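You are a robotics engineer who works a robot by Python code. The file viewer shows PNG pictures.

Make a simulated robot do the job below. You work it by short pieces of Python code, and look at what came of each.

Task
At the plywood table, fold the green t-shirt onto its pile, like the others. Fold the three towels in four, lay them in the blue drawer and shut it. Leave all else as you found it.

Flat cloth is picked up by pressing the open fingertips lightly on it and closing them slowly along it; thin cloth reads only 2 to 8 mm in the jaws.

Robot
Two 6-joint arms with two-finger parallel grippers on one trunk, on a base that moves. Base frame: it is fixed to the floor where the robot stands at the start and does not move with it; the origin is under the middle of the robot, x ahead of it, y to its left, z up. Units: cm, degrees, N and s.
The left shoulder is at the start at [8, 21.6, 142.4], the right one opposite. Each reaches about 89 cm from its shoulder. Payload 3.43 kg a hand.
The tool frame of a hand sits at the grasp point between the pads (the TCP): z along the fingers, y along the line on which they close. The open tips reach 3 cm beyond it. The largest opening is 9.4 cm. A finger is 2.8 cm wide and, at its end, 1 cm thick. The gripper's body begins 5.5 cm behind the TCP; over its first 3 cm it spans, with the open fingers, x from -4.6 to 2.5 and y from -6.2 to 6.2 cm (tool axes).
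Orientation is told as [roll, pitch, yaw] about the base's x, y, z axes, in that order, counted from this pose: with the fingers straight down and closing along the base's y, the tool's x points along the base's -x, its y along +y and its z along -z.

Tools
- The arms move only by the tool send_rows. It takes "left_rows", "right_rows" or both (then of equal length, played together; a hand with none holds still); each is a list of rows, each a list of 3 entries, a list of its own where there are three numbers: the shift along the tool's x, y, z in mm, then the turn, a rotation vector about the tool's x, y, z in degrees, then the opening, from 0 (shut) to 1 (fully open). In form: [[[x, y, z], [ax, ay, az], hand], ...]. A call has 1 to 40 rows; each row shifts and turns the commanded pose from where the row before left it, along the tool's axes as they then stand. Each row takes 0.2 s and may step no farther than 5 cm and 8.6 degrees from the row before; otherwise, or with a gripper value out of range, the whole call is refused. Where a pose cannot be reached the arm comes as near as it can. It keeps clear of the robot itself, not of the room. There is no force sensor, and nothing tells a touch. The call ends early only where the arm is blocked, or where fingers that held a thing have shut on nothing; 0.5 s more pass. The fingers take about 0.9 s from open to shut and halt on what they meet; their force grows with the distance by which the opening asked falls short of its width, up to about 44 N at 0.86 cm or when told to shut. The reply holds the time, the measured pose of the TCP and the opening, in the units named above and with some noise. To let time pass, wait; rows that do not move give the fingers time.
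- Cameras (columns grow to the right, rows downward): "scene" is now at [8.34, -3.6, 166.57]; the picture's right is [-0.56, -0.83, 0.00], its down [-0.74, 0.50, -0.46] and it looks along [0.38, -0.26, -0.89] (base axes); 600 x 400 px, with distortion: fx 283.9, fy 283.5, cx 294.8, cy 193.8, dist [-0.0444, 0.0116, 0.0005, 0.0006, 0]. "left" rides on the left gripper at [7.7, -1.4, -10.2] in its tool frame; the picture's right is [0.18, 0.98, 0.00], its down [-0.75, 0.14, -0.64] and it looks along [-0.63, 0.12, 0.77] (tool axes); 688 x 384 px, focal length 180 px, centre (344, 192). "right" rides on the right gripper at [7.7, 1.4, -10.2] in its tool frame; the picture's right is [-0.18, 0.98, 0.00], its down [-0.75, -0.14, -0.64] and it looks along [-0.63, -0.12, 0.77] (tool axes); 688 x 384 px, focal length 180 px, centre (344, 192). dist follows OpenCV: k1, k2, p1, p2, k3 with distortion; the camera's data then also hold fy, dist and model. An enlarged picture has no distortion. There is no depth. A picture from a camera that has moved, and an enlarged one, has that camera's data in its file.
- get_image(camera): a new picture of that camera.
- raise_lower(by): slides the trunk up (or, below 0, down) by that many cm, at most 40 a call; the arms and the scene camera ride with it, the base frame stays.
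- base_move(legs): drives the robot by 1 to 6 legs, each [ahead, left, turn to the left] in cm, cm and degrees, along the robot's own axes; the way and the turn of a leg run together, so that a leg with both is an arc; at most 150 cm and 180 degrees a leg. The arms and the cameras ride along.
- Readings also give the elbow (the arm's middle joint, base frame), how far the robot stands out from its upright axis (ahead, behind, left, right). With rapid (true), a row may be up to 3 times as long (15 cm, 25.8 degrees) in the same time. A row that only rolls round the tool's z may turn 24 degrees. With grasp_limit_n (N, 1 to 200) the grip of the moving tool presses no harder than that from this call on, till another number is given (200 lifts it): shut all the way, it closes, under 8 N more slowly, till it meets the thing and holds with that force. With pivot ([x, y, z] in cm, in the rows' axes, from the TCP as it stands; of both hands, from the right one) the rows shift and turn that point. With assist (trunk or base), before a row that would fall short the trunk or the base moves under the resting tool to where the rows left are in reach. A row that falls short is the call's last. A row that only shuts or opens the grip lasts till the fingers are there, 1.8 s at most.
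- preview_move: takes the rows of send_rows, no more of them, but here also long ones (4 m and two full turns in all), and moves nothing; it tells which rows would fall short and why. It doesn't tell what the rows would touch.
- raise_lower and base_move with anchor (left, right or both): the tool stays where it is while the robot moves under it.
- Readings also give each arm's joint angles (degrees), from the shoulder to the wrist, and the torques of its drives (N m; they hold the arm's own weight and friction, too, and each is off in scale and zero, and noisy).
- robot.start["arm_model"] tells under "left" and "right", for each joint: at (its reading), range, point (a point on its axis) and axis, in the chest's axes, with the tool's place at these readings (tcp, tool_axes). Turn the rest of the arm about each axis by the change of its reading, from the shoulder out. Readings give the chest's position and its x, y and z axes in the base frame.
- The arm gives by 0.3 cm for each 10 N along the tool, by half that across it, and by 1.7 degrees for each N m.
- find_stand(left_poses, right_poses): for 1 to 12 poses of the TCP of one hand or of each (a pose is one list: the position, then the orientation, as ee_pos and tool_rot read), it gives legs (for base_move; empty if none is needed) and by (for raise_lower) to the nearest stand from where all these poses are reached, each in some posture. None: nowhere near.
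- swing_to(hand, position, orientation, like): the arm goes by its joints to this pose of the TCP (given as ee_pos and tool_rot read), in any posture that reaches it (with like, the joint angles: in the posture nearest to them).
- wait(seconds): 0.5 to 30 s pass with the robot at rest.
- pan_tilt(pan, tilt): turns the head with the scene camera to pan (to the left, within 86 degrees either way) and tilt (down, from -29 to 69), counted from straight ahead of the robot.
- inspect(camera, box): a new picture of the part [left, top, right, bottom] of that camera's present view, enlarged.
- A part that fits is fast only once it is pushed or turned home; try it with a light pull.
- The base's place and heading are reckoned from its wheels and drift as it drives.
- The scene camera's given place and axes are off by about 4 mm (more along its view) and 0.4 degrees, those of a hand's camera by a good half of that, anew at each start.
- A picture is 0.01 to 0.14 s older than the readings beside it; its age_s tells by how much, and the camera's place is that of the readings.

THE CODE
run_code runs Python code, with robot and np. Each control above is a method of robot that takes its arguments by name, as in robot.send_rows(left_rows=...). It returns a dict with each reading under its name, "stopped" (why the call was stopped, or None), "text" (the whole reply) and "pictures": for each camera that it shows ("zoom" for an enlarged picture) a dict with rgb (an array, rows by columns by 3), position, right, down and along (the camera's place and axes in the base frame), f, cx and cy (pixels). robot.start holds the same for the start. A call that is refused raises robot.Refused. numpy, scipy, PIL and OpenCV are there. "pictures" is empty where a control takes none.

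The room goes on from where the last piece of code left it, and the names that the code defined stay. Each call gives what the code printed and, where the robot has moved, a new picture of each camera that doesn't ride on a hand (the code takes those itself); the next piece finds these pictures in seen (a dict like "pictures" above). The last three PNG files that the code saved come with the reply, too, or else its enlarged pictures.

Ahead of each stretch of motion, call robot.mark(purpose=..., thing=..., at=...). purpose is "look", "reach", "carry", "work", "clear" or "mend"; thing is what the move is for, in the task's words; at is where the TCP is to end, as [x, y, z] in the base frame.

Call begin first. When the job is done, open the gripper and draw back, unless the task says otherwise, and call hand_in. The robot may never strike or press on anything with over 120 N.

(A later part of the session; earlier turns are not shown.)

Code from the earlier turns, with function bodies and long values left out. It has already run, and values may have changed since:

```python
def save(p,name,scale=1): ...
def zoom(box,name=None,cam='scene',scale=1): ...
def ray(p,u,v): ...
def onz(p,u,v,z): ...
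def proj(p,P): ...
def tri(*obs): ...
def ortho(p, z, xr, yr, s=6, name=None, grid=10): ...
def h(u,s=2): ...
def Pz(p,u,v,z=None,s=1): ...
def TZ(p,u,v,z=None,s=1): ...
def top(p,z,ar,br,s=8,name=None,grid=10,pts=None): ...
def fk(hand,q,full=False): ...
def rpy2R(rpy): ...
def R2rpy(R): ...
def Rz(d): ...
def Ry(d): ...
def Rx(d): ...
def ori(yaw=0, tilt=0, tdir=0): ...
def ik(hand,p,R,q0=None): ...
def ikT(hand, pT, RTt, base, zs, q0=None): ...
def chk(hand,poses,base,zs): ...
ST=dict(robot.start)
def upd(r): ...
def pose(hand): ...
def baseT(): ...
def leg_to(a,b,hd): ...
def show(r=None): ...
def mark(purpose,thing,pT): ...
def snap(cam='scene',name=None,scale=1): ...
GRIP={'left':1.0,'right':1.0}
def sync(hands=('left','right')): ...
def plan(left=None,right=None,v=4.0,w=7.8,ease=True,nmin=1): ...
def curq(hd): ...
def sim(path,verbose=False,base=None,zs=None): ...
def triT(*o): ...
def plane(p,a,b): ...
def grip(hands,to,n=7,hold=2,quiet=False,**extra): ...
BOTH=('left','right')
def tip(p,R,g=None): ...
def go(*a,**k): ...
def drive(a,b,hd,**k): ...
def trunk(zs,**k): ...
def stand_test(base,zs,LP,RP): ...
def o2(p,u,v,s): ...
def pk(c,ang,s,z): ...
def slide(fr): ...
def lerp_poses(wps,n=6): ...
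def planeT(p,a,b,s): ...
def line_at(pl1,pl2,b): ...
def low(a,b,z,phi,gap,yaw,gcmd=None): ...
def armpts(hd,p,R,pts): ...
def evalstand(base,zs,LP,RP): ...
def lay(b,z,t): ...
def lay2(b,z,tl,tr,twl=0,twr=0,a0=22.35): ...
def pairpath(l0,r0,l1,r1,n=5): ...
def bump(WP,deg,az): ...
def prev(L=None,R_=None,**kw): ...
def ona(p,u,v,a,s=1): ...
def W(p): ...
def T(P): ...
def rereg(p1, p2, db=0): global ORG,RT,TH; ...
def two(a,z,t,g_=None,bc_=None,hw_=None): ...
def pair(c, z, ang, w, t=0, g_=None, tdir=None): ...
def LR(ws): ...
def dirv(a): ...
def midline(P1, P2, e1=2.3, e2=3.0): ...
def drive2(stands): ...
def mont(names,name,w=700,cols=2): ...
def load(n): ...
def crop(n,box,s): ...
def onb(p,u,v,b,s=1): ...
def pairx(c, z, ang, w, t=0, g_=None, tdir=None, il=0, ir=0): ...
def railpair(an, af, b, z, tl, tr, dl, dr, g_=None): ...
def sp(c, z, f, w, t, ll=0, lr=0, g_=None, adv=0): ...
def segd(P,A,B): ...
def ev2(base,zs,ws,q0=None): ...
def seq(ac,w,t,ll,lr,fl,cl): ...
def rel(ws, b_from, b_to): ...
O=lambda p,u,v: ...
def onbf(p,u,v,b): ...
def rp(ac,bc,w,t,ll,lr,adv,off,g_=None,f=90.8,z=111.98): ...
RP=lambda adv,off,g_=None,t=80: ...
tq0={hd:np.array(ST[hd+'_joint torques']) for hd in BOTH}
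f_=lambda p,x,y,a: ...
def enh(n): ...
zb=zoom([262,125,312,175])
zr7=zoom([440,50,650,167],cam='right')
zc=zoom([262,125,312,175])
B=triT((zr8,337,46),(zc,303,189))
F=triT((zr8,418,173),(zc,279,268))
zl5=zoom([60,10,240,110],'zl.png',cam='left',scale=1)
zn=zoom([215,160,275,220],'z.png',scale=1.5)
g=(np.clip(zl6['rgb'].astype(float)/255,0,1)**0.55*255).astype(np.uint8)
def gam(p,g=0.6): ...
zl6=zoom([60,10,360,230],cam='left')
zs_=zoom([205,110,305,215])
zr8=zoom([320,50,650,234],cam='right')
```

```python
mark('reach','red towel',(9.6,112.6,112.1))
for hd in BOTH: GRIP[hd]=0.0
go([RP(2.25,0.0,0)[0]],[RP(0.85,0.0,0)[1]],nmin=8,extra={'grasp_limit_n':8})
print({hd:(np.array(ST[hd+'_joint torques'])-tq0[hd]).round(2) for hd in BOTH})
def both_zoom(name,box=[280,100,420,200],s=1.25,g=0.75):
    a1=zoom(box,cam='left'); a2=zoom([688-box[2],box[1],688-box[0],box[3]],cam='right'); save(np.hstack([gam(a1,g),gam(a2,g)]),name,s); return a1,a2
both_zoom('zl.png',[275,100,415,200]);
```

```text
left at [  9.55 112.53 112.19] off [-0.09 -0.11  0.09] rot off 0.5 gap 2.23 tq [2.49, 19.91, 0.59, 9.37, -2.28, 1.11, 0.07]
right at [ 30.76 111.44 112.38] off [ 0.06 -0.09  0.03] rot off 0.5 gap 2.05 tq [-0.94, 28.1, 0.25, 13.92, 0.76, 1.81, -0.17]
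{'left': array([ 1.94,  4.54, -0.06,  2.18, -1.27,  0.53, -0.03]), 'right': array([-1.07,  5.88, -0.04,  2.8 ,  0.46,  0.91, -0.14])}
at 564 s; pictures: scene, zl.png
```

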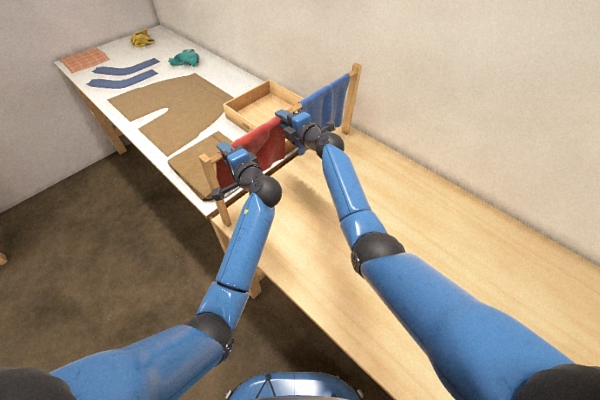

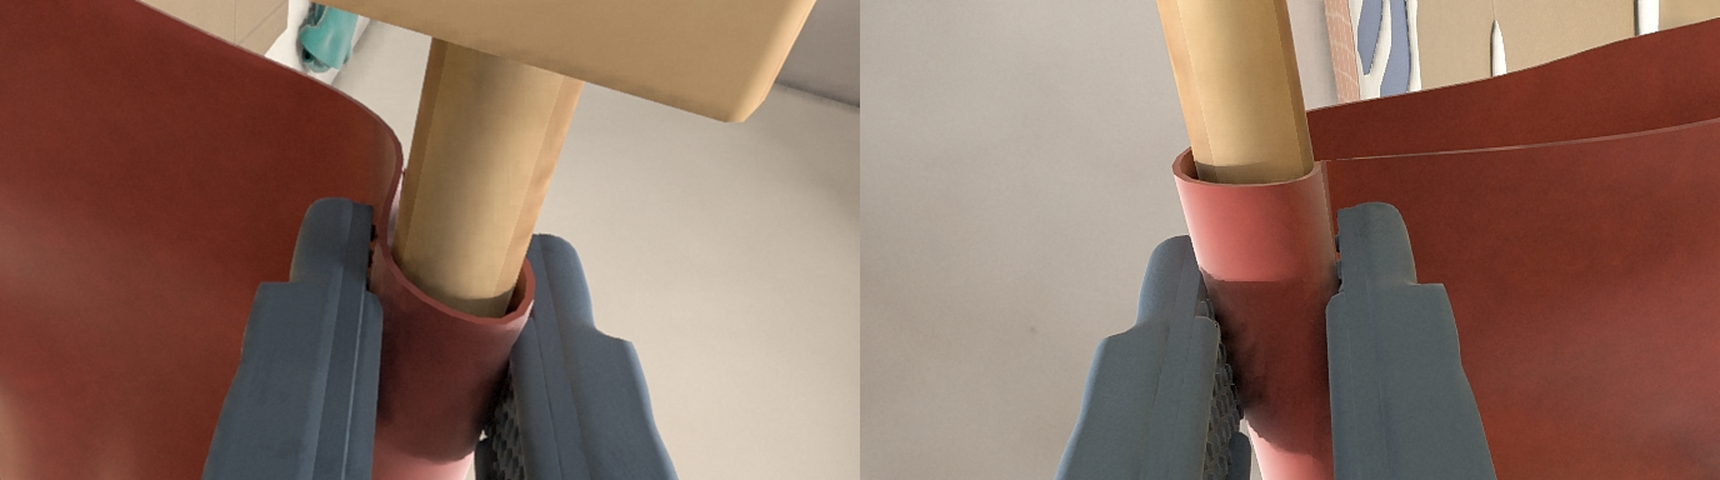

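```python
mark('work','red towel',(9.0,109.5,112.6))
go(*LR([RP(-0.3,-0.15,0)]),v=0.3)
print({hd:(np.array(ST[hd+'_joint torques'])-tq0[hd]).round(2) for hd in BOTH})
both_zoom('zl.png',[275,100,415,200]);
```

```text
left at [  9.48 109.87 112.57] off [-0.2  -0.22  0.17] rot off 0.3 gap 1.68 tq [1.12, 15.09, 0.6, 6.03, -0.81, 0.37, 0.17]
right at [ 30.61 110.25 112.61] off [-0.11 -0.12  0.21] rot off 0.3 gap 1.95 tq [1.25, 22.45, 0.24, 10.24, 0.41, 1.14, -0.11]
{'left': array([ 0.57, -0.28, -0.05, -1.16,  0.2 , -0.21,  0.07]), 'right': array([ 1.12,  0.23, -0.05, -0.88,  0.11,  0.24, -0.08])}
at 567 s; pictures: scene, zl.png
```

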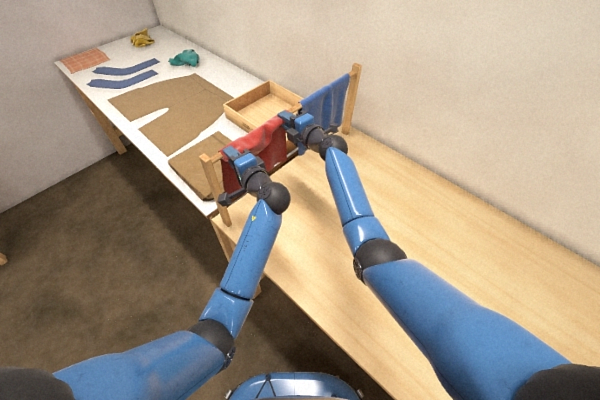

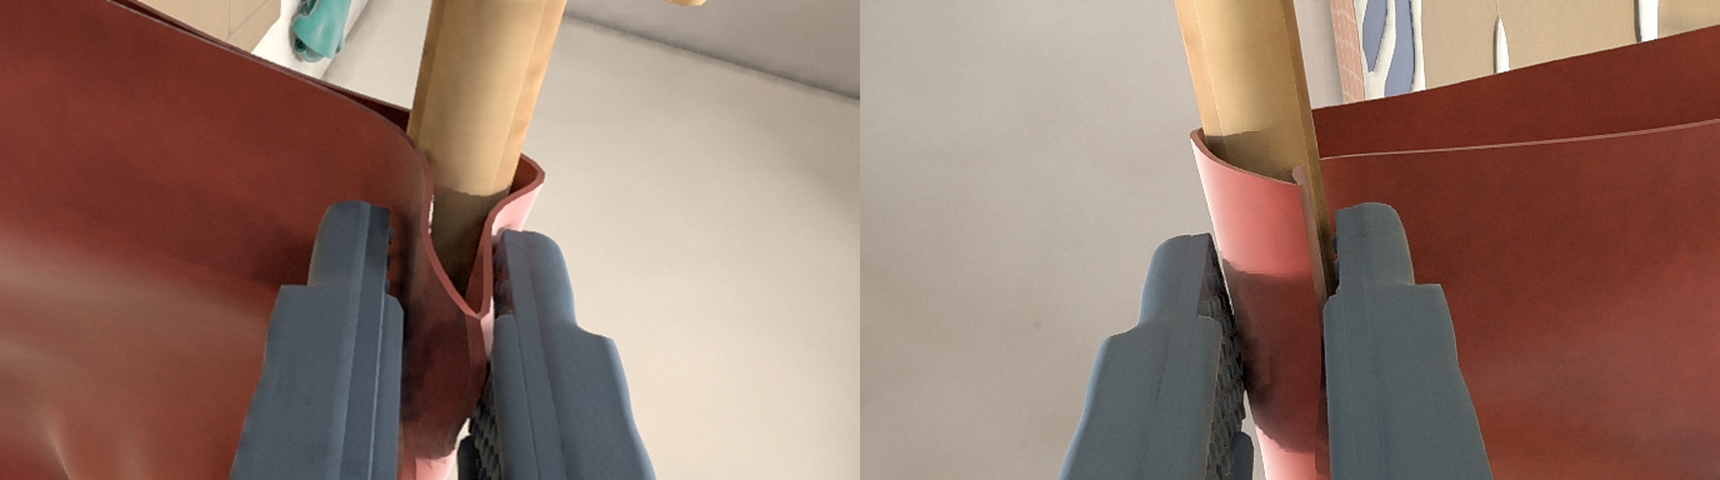

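```python
a2=zoom([300,110,390,210],cam='right'); save(gam(a2,0.6),'zr.png',2)
zs_=zoom([255,100,315,160]); save(gam(zs_,0.7),'z.png',2)
```

```text
at 568 s; pictures: zr.png, z.png
```

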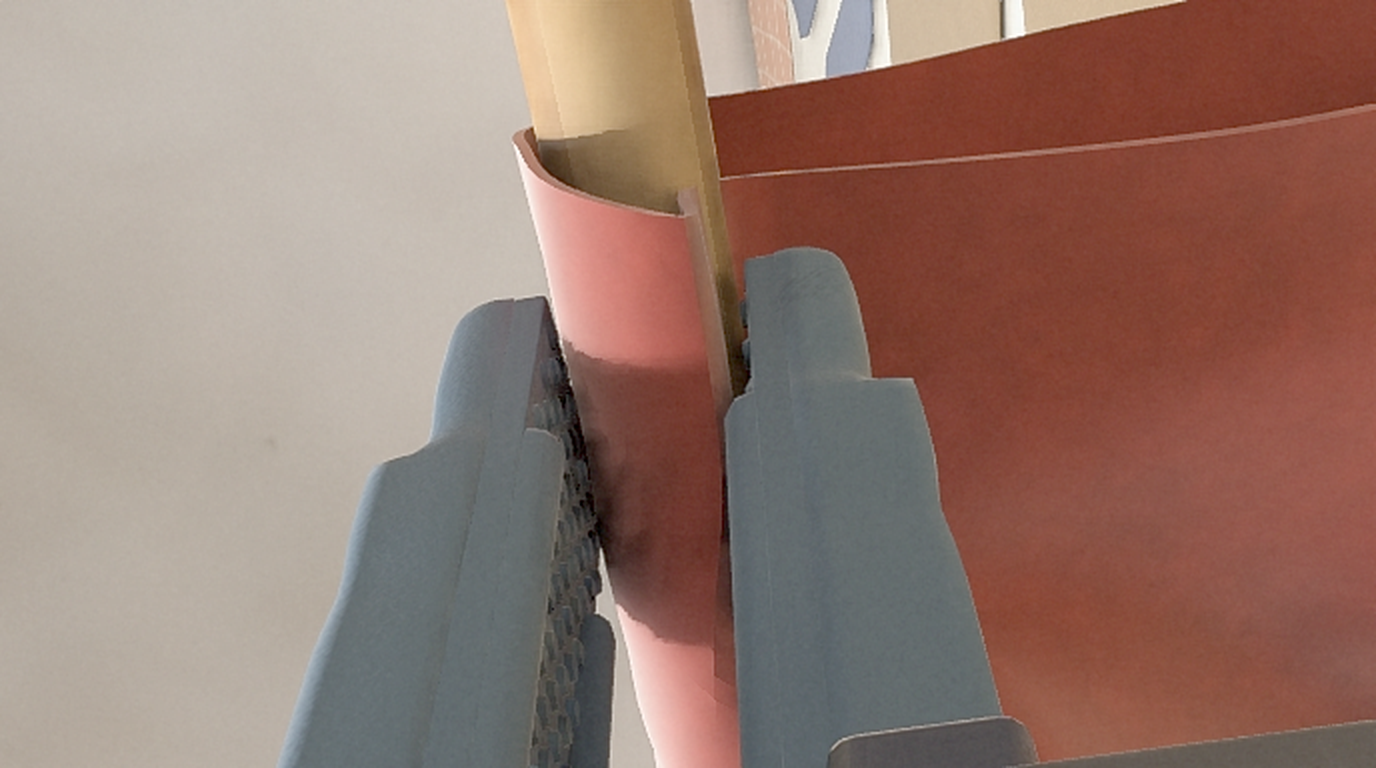

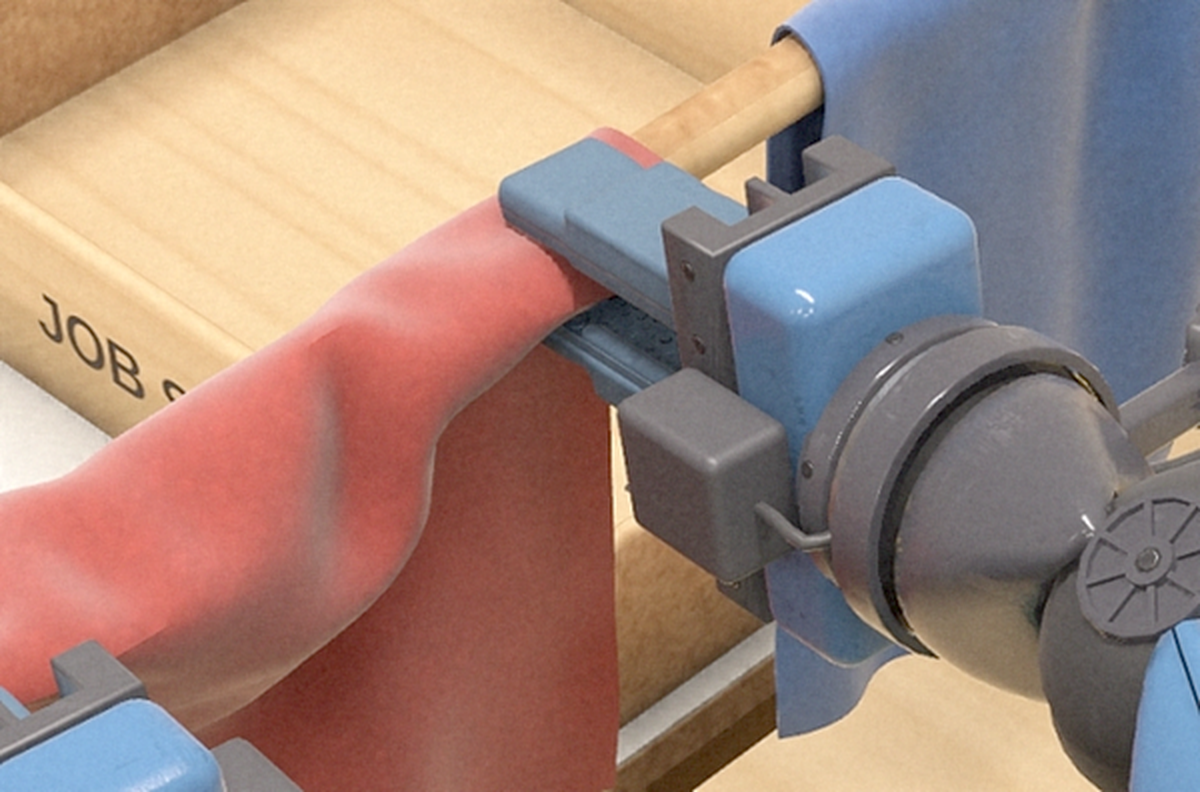

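```python
go([RP(-1.3,-0.1,0)[0]],[RP(-1.45,-0.2,0)[1]],v=0.2)
print({hd:(np.array(ST[hd+'_joint torques'])-tq0[hd]).round(2) for hd in BOTH})
both_zoom('zl.png',[275,100,415,200]);
zs_=zoom([205,100,315,200]); save(gam(zs_,0.7),'z.png',2)
```

```text
left at [  9.45 109.08 112.66] off [-0.23 -0.04  0.04] rot off 0.4 gap 0.62 tq [1.21, 14.77, 0.59, 7.21, -0.92, 0.6, 0.06]
right at [ 30.64 109.12 112.7 ] off [-0.1  -0.12  0.15] rot off 0.2 gap 1.0 tq [0.2, 21.95, 0.25, 10.72, 0.38, 1.02, -0.08]
{'left': array([ 0.66, -0.6 , -0.06,  0.02,  0.09,  0.02, -0.04]), 'right': array([ 0.07, -0.27, -0.04, -0.4 ,  0.08,  0.12, -0.05])}
at 571 s; pictures: scene, zl.png, z.png
```

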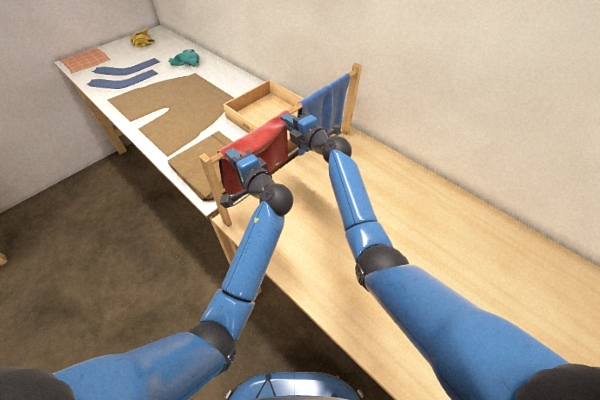

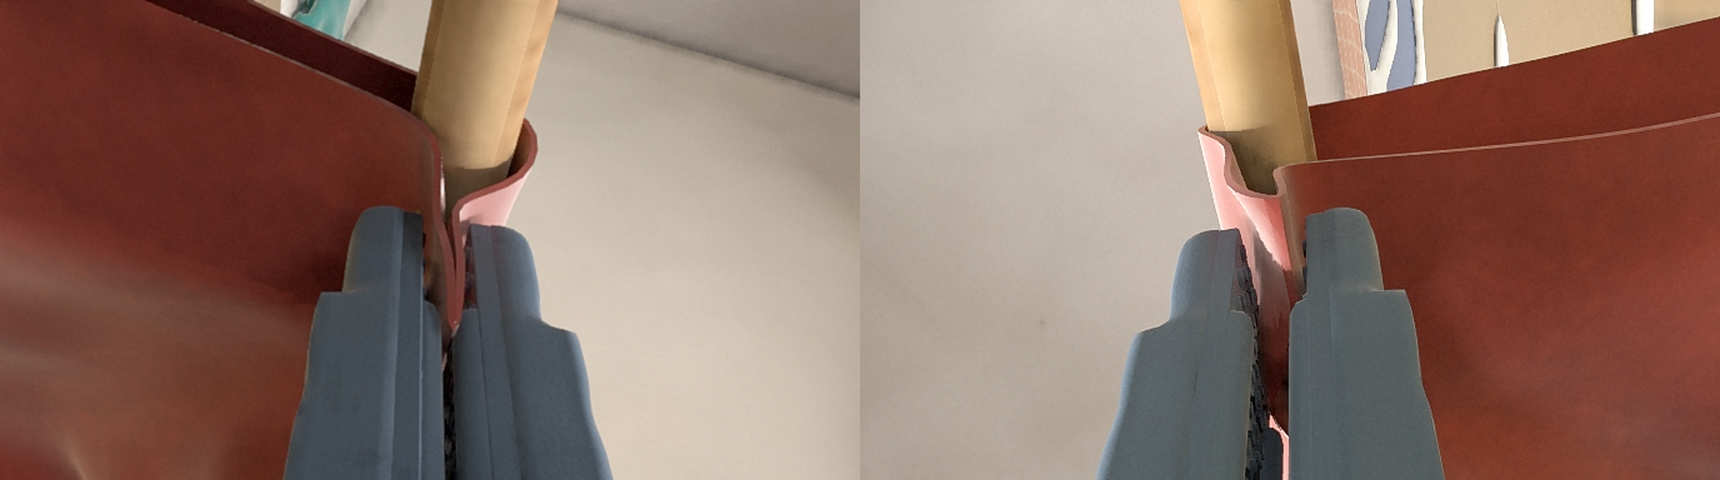

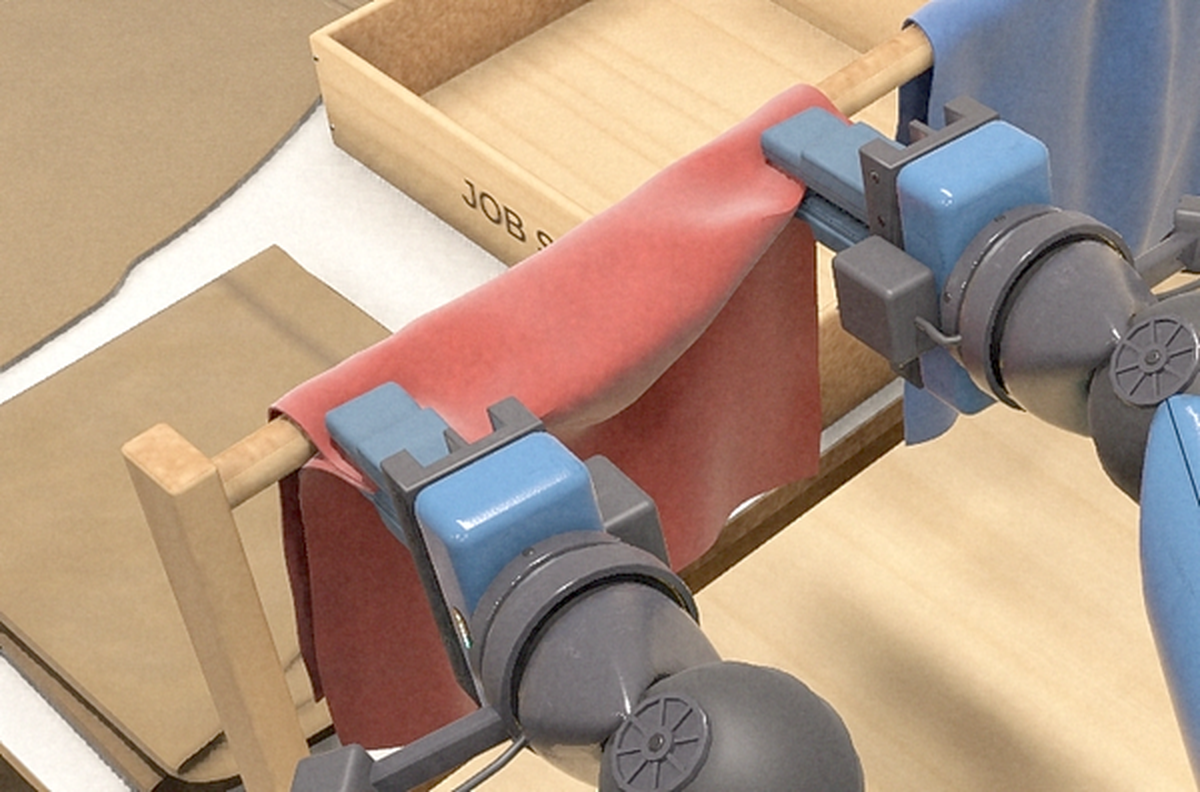

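```python
go([RP(-1.45,-0.1,0)[0]],[RP(-1.55,-0.2,0)[1]],nmin=5,extra={'grasp_limit_n':200})
both_zoom('zl.png',[290,120,390,200]);
```

```text
left at [  9.48 108.9  112.7 ] off [-0.2  -0.07  0.06] rot off 0.4 gap 0.62 tq [0.7, 15.77, 0.6, 7.06, -0.99, 0.48, 0.07]
right at [ 30.57 109.01 112.71] off [-0.17 -0.13  0.14] rot off 0.2 gap 0.28 tq [0.06, 21.95, 0.28, 10.36, 0.45, 1.14, -0.14]
at 573 s; pictures: scene, zl.png
```

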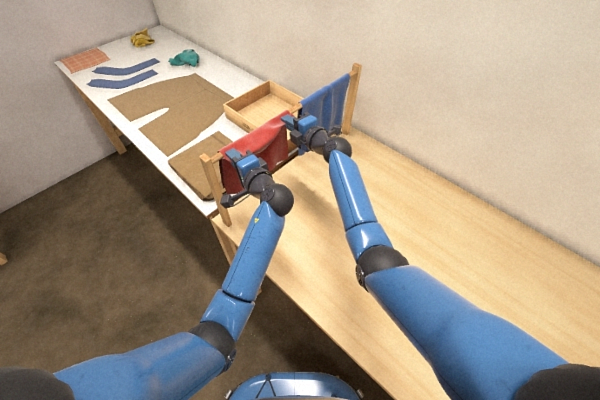

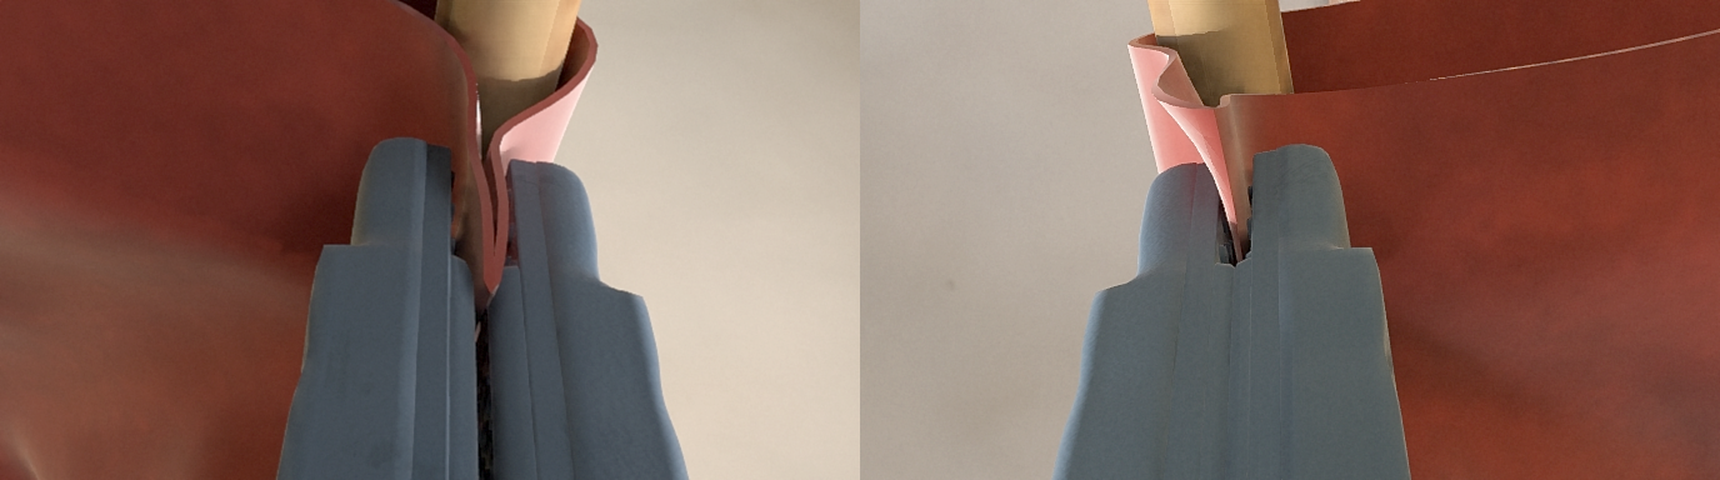

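```python
mark('carry','red towel',(9.5,104,117))
w=sp((20.7,109.3),115.5,90.8,10.5,76,11,10,0)
go([w[0]],[w[1]],v=1.0)
both_zoom('zl.png',[230,60,430,200]);
zs_=zoom([205,100,335,215]); save(gam(zs_,0.7),'z.png',2)
```

```text
left at [  9.52 106.19 116.27] off [-0.15 -0.1   0.06] rot off 0.3 gap 0.62 tq [0.61, 15.35, 0.66, 6.74, -0.98, 0.63, 0.08]
right at [ 30.58 106.42 116.3 ] off [-0.14 -0.15  0.09] rot off 0.5 gap 0.28 tq [0.2, 20.71, 0.22, 10.76, 0.33, 1.25, -0.02]
at 575 s; pictures: scene, zl.png, z.png
```

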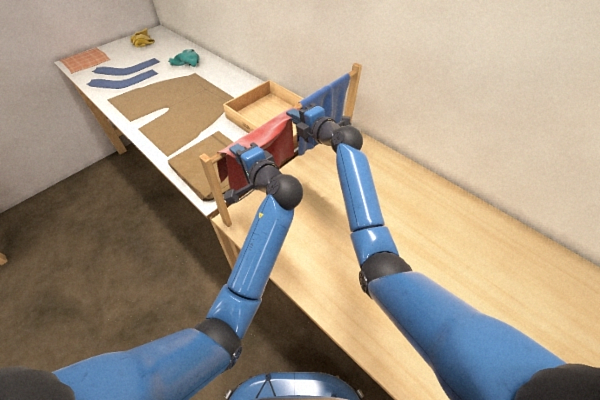

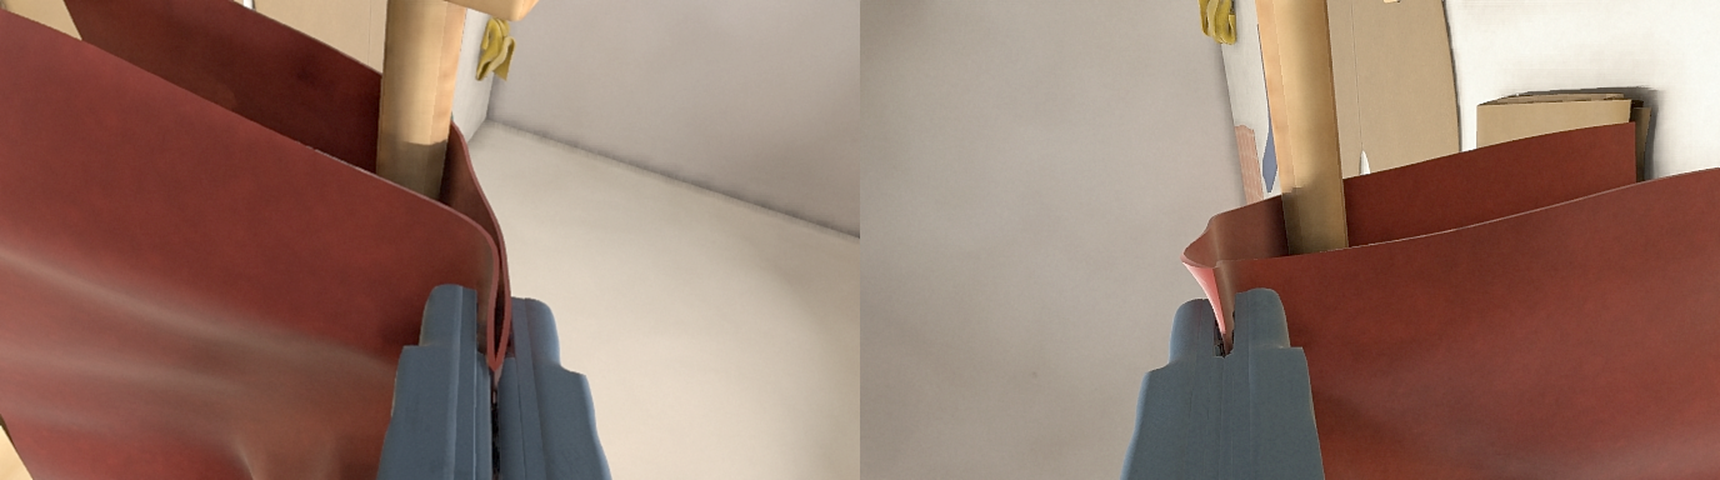

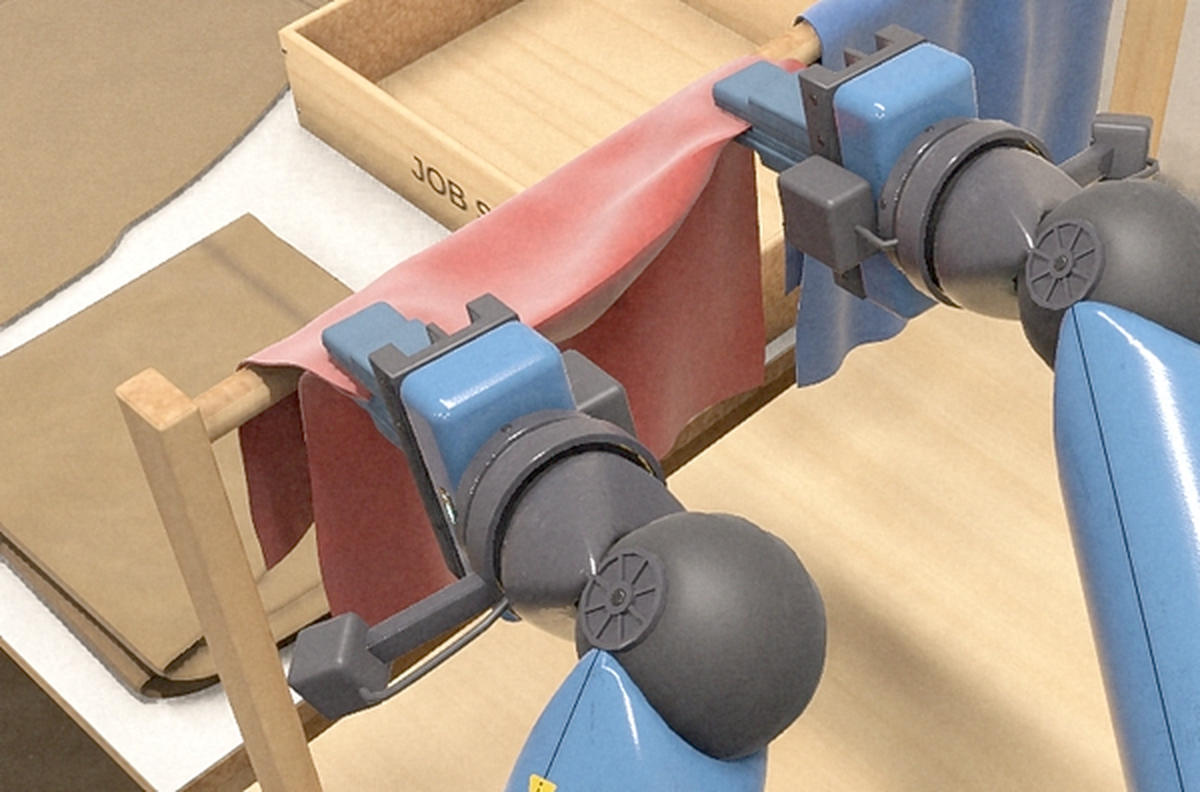

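```python
def sp2(c,z,f,w,t,ll,lr,dz=0,dx=0,g_=None):
    # as sp, the right hand higher by dz and farther back by dx (left: the opposite half)
    l,r=sp(c,z,f,w,t,ll,lr,g_); d=np.array([0,0,dz/2])-dx/2*(Rz(f)@np.array([1.,0,0]))
    return (l[0]-d,l[1],l[2]),(r[0]+d,r[1],r[2])
ws=[sp2((20.8,104.5),121.5,89,10.65,76,11,10,0.8,0.8),sp2((21,99),122.5,85,10.75,74,11,10,1.2,0.8),sp2((22,93),118,76,10.8,64,11,10,1.6,0.4),sp2((24,88),110,66,10.8,52,11,10,1.8,0)]
e=ev2(baseT(),141,ws); print(e)
mark('carry','red towel',(24,88,110))
go(*LR(ws),v=[1.6,1.3,1.6,2.2])
both_zoom('zl.png',[0,0,460,257]);
zs_=zoom([190,110,400,300]); save(gam(zs_,0.7),'z.png',2)
```

```text
(np.float64(0.0), np.float64(9.0), np.float64(14.4), np.float64(26.0), array([[ -31.,   20.,  112.,  -63.,  -82.,  -44.,   -6.,   33.,   92.,
          35.,  -56., -121.],
       [ -37.,   19.,  117.,  -62.,  -86.,  -47.,   -3.,   28.,  105.,
          30.,  -64., -116.],
       [ -39.,   16.,  120.,  -51.,  -89.,  -48.,   -0.,   21.,  116.,
          20.,  -74., -110.],
       [ -38.,   12.,  116.,  -35.,  -87.,  -47.,    1.,   14.,  117.,
           9.,  -80., -106.]]))
left at [ 12.42  90.44 110.91] off [-0.25 -0.07 -0.  ] rot off 0.1 gap 0.6 tq [0.63, 13.45, 0.69, 6.52, -0.7, 0.71, 0.12]
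right at [ 32.19  81.57 112.82] off [-0.26 -0.12  0.1 ] rot off 0.4 gap 0.28 tq [0.03, 14.05, 0.22, 8.93, 0.03, 1.26, -0.06]
at 581 s; pictures: scene, zl.png, z.png
```

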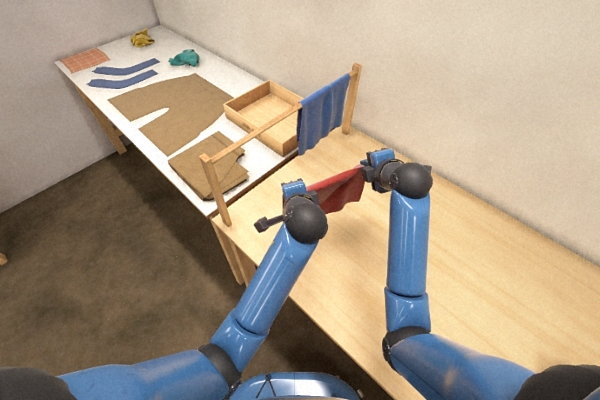

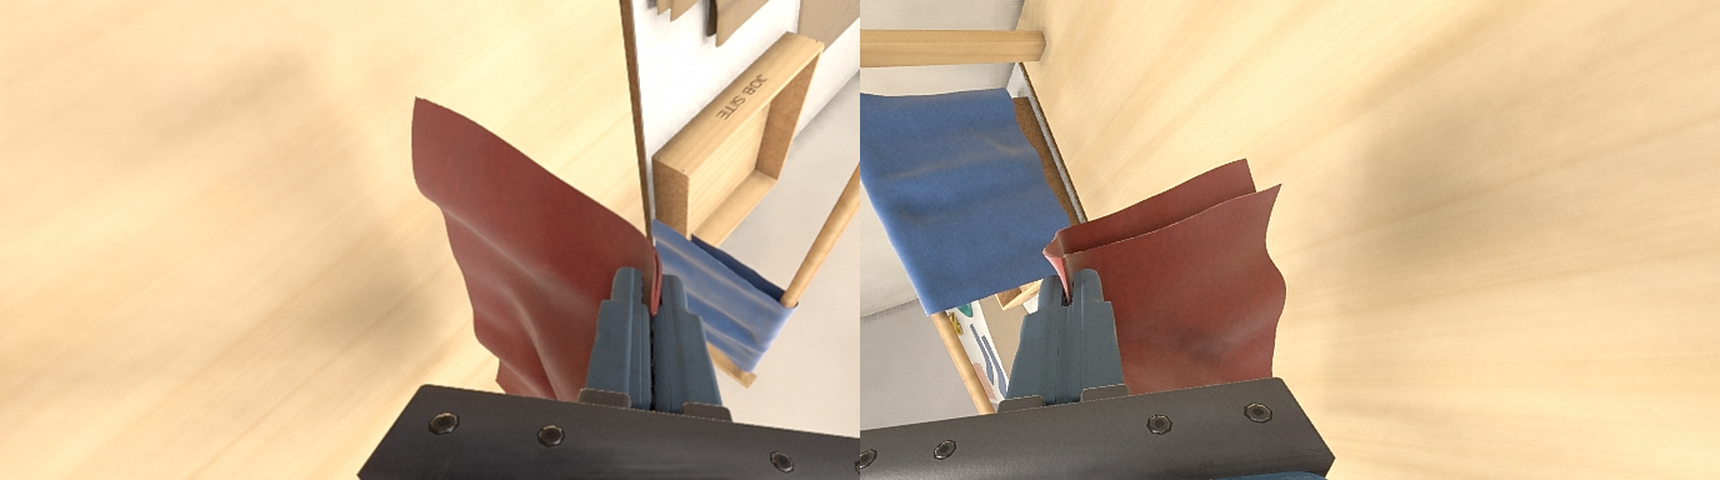

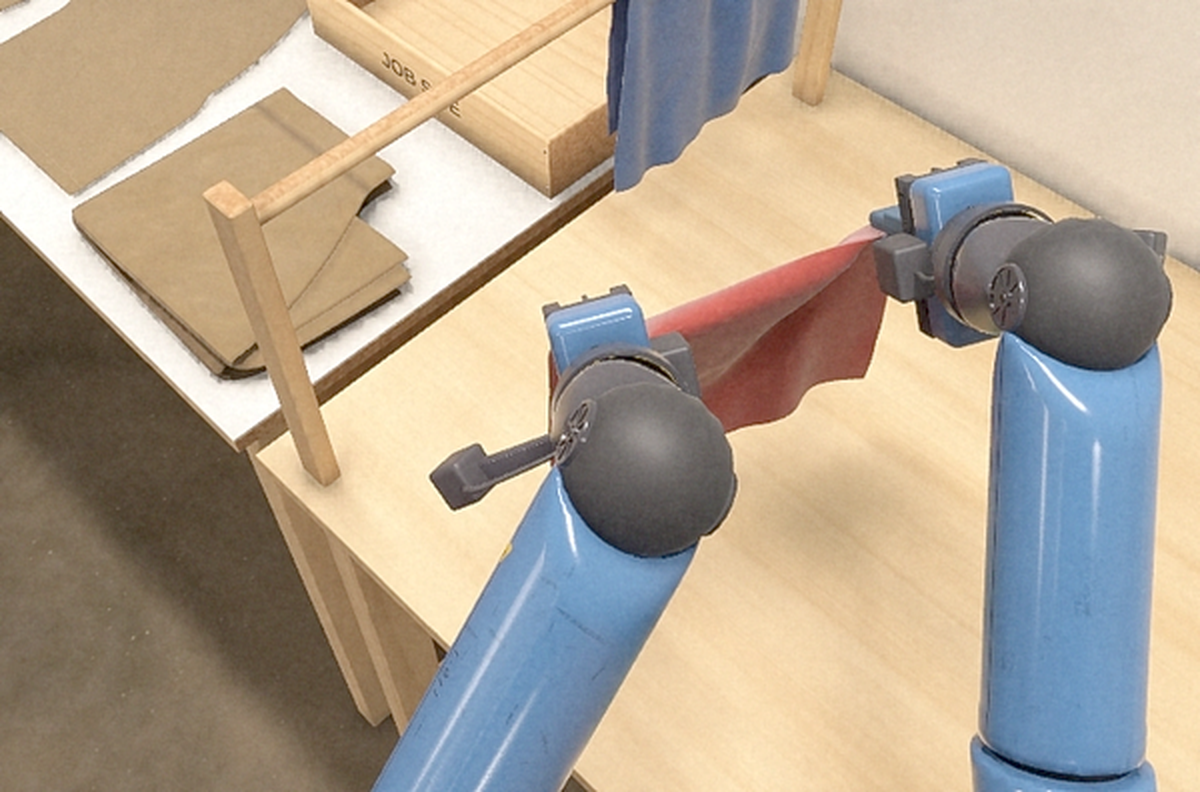

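```python
hl=zoom([190,30,400,215],cam='left'); hr=zoom([310,60,520,215],cam='right'); save(np.vstack([gam(hl,0.65),gam(hr,0.65)]),'zl.png',1.7)
zs_=zoom([295,155,375,220]); save(gam(zs_,0.7),'z.png',2)
```

```text
at 582 s; pictures: zl.png, z.png
```

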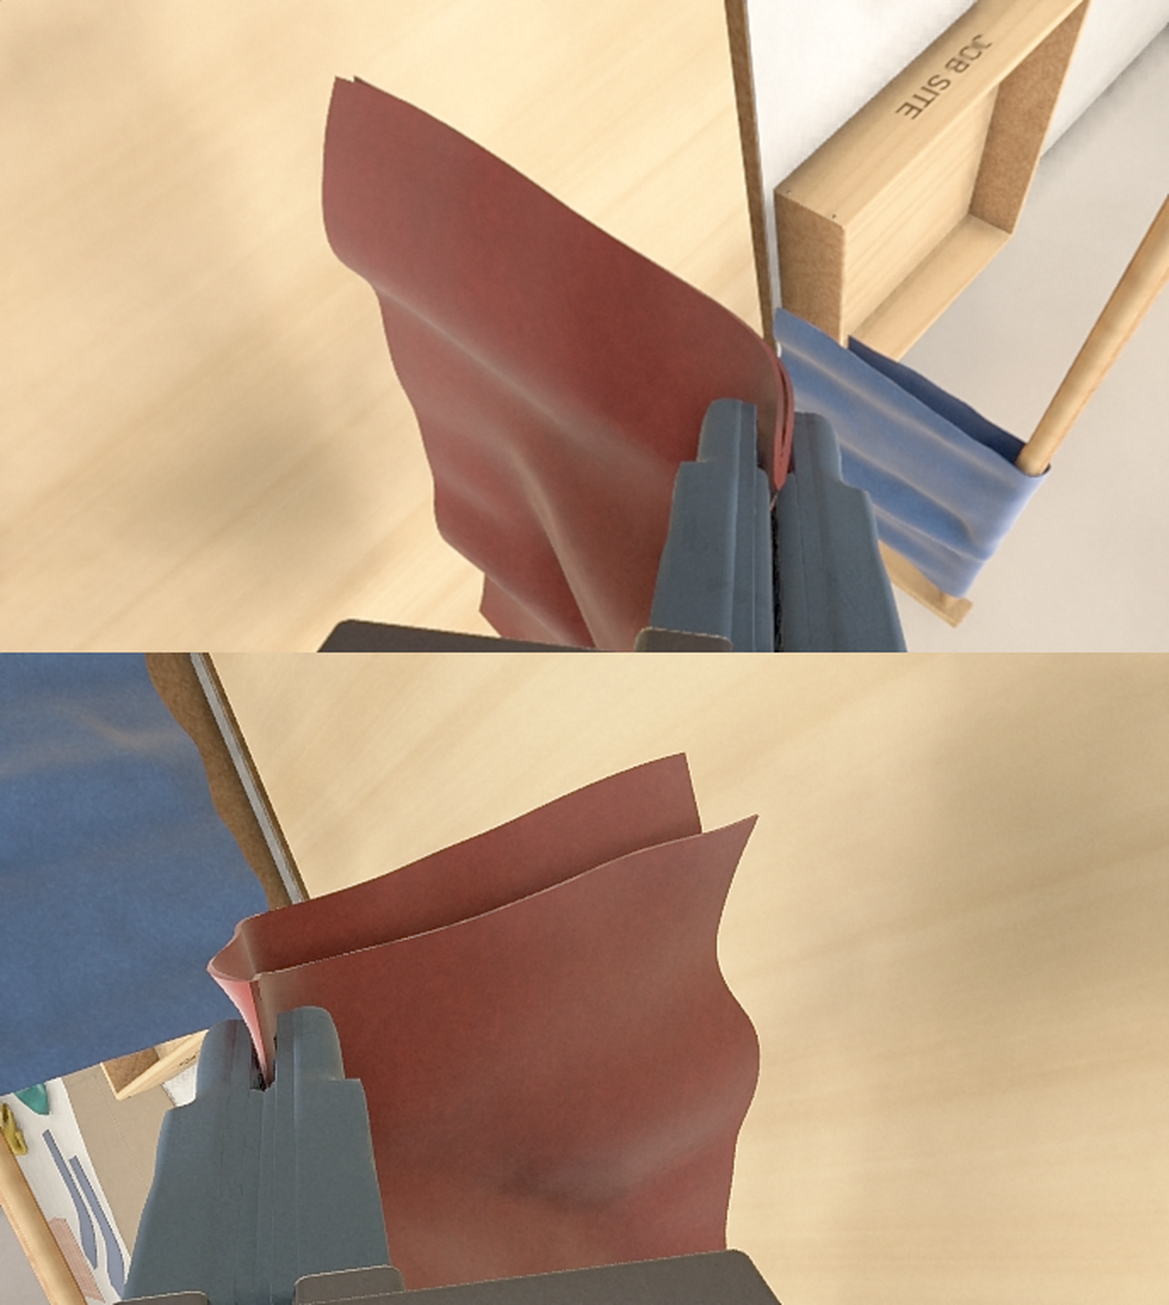

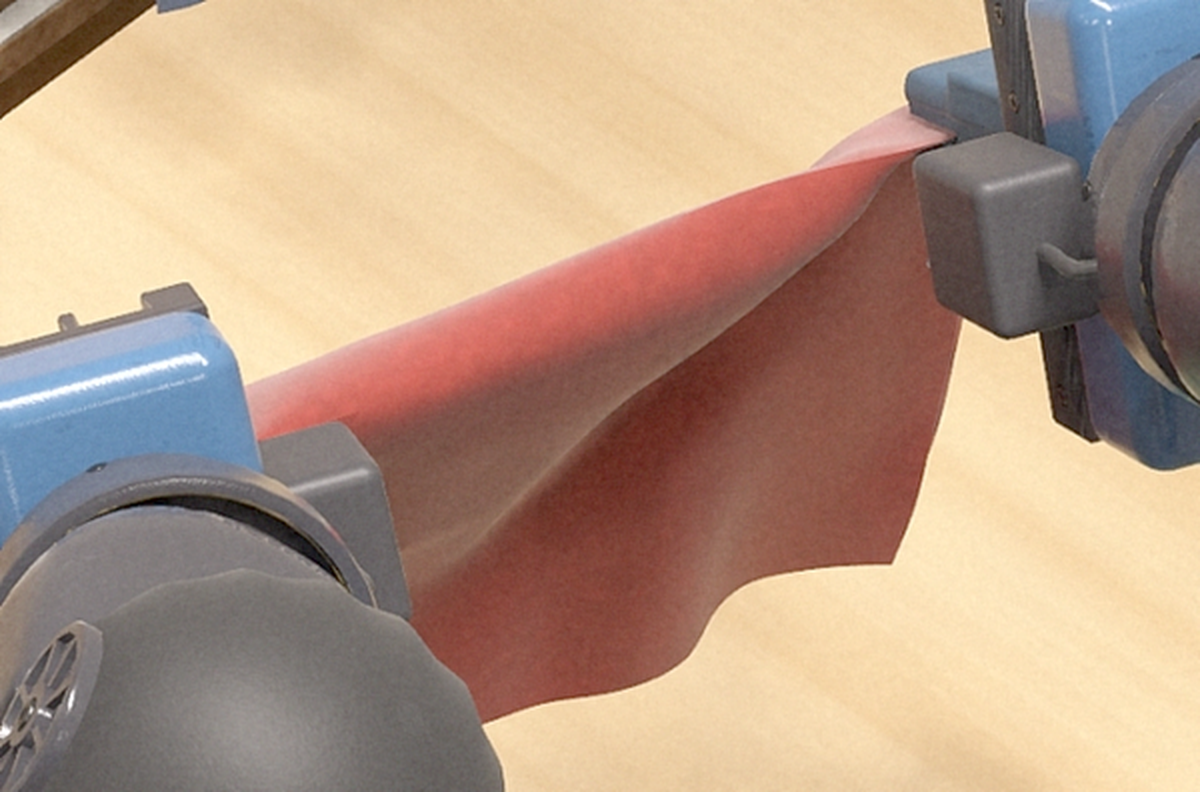

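```python
def laypath(ce,fl,w=10.8,ll=11,lr=10,L=24,te=40,d0=1.8):
    d=np.array([np.cos(np.radians(fl)),np.sin(np.radians(fl))]); ce=np.array(ce,float)
    return [sp2(ce+d*(L+0.5),103,fl,w,50,ll,lr,d0,0),sp2(ce+d*(L-3),97,fl,w,48,ll,lr,d0*0.8,d0*0.2),sp2(ce+d*(L-9),90.5,fl,w,45,ll,lr,d0*0.5,d0*0.5),
            sp2(ce+d*(L-17),85.5,fl,w,42,ll,lr,0.3,d0*0.9),sp2(ce,83.3,fl,w,te,ll,lr,0,d0)]
for ce,fl in (((20,66),60),((20,68),64),((21,68),68),((20,70),70)):
    e=ev2(baseT(),141,laypath(ce,fl)); print(ce,fl,e[:4],e[4][-1])
    d=np.array([np.cos(np.radians(fl)),np.sin(np.radians(fl))]); c=np.array(ce)+8*d
    for base in ((-26.7,52.7,0),(-26.7,52.7,-8),(-26,62,-5),(-26,68,-10)):
        print('   pinch',base,ev2(base,141,[pairx(c,82,fl,7.8,0,5.2,il=2,ir=2.5),pairx(c,96,fl,7.8,10,0,il=2,ir=2.5)])[:4])
```

```text
(20, 66) 60 (np.float64(0.0), np.float64(7.6), np.float64(19.4), np.float64(33.0)) [ -63.    3.   86.  -38.  -72.   -8.   29.  -17.  106.   24.  -54. -139.]
   pinch (-26.7, 52.7, 0) (np.float64(0.0), np.float64(4.6), np.float64(22.1), np.float64(4.0))
   pinch (-26.7, 52.7, -8) (np.float64(0.0), np.float64(4.2), np.float64(22.1), np.float64(2.0))
   pinch (-26, 62, -5) (np.float64(0.0), np.float64(6.5), np.float64(22.1), np.float64(3.0))
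   pinch (-26, 68, -10) (np.float64(0.0), np.float64(7.3), np.float64(19.3), np.float64(3.0))
(20, 68) 64 (np.float64(0.0), np.float64(7.4), np.float64(17.5), np.float64(32.0)) [ -61.    4.   86.  -39.  -73.   -6.   25.  -14.  104.   24.  -55. -140.]
   pinch (-26.7, 52.7, 0) (np.float64(0.0), np.float64(4.8), np.float64(19.5), np.float64(3.0))
   pinch (-26.7, 52.7, -8) (np.float64(0.0), np.float64(4.3), np.float64(19.5), np.float64(1.0))
   pinch (-26, 62, -5) (np.float64(0.0), np.float64(6.7), np.float64(19.5), np.float64(2.0))
   pinch (-26, 68, -10) (np.float64(0.0), np.float64(7.4), np.float64(18.6), np.float64(2.0))
(21, 68) 68 (np.float64(0.0), np.float64(5.9), np.float64(17.7), np.float64(27.0)) [ -63.    7.   82.  -40.  -76.   -1.   27.  -11.  101.   27.  -58. -145.]
   pinch (-26.7, 52.7, 0) (np.float64(0.0), np.float64(5.4), np.float64(19.0), np.float64(4.0))
   pinch (-26.7, 52.7, -8) (np.float64(0.0), np.float64(5.0), np.float64(19.0), np.float64(2.0))
   pinch (-26, 62, -5) (np.float64(0.0), np.float64(7.1), np.float64(19.0), np.float64(3.0))
   pinch (-26, 68, -10) (np.float64(0.0), np.float64(7.7), np.float64(18.6), np.float64(3.0))
(20, 70) 70 (np.float64(0.0), np.float64(6.5), np.float64(15.9), np.float64(29.0)) [ -61.    5.   84.  -40.  -77.   -1.   23.  -10.  100.   26.  -57. -143.]
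   pinch (-26.7, 52.7, 0) (np.float64(0.0), np.float64(5.2), np.float64(16.8), np.float64(3.0))
   pinch (-26.7, 52.7, -8) (np.float64(0.0), np.float64(4.7), np.float64(16.8), np.float64(1.0))
   pinch (-26, 62, -5) (np.float64(0.0), np.float64(7.0), np.float64(16.8), np.float64(2.0))
   pinch (-26, 68, -10) (np.float64(0.0), np.float64(7.7), np.float64(16.8), np.float64(2.0))
at 582 s; pictures: none, as the robot has not moved
```

```python
FL=67; CE=np.array([20.3,68.]); ws=laypath(CE,FL)
mark('work','red towel',(20.3,68,84))
go(*LR(ws),v=[2.2,2.0,2.0,1.8,1.5])
both_zoom('zl.png',[0,0,460,257]);
zs_=zoom([270,170,460,330]); save(gam(zs_,0.8),'z.png',2)
```

```text
Traceback (most recent call last):
  File "code225", line 3, in <module>
    go(*LR(ws),v=[2.2,2.0,2.0,1.8,1.5])
    ~~^^^^^^^^^^^^^^^^^^^^^^^^^^^^^^^^^
  File "code19", line 7, in go
    with contextlib.redirect_stdout(buf): r=_go2(*a,**k)
                                            ~~~~^^^^^^^^
  File "code17", line 13, in go
    if 'every row is in reach' not in t and not force: raise RuntimeError('preview: '+t)
                                                       ^^^^^^^^^^^^^^^^^^^^^^^^^^^^^^^^^
RuntimeError: preview: left hand would fall short: row 21, 22, 23, 24 (row 21: the arm would meet the robot's body; short by 1.0 cm and 0.0 degrees; no clear posture reaches the last pose from here; it does with the base -10.0 cm ahead and 0.0 to the left; it does with the tool turned by [-8.0, 12.0, -2.0] degrees about the base axes; with assist the robot looks for a place from which the rows are in reach)
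at 582 s; pictures: scene
```

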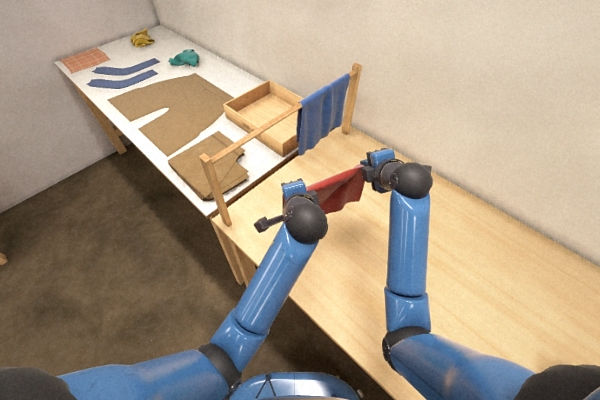

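```python
FL=66; CE=np.array([21.5,73.]); ws=laypath(CE,FL,L=23.5,te=37)
print(ev2(baseT(),141,ws))
mark('work','red towel',(21.5,73,84))
go(*LR(ws),v=[2.4,2.0,2.0,1.8,1.5])
both_zoom('zl.png',[0,0,460,257]);
zs_=zoom([270,160,460,320]); save(gam(zs_,0.8),'z.png',2)
```

```text
(np.float64(0.0), np.float64(9.2), np.float64(13.1), np.float64(42.0), array([[ -30.,   21.,   91.,  -30.,  -71.,  -44.,    1.,   25.,   88.,
           9.,  -63., -109.],
       [ -33.,   17.,   88.,  -32.,  -67.,  -37.,    2.,   18.,   88.,
          10.,  -59., -112.],
       [ -38.,   12.,   85.,  -34.,  -65.,  -28.,    6.,    9.,   90.,
          12.,  -55., -117.],
       [ -46.,    7.,   84.,  -36.,  -66.,  -18.,   11.,   -1.,   94.,
          16.,  -53., -125.],
       [ -53.,    5.,   85.,  -34.,  -71.,  -12.,   16.,   -7.,   99.,
          16.,  -57., -130.]]))
left at [10.59 76.81 85.69] off [-0.17 -0.01  0.04] rot off 0.1 gap 0.6 tq [1.08, 12.05, 0.59, 6.73, -0.57, 0.27, 0.07]
right at [29.62 66.29 85.73] off [-0.18 -0.08  0.07] rot off 0.3 gap 0.28 tq [-0.03, 7.7, 0.28, 10.1, 0.12, 0.91, -0.01]
at 589 s; pictures: scene, zl.png, z.png
```

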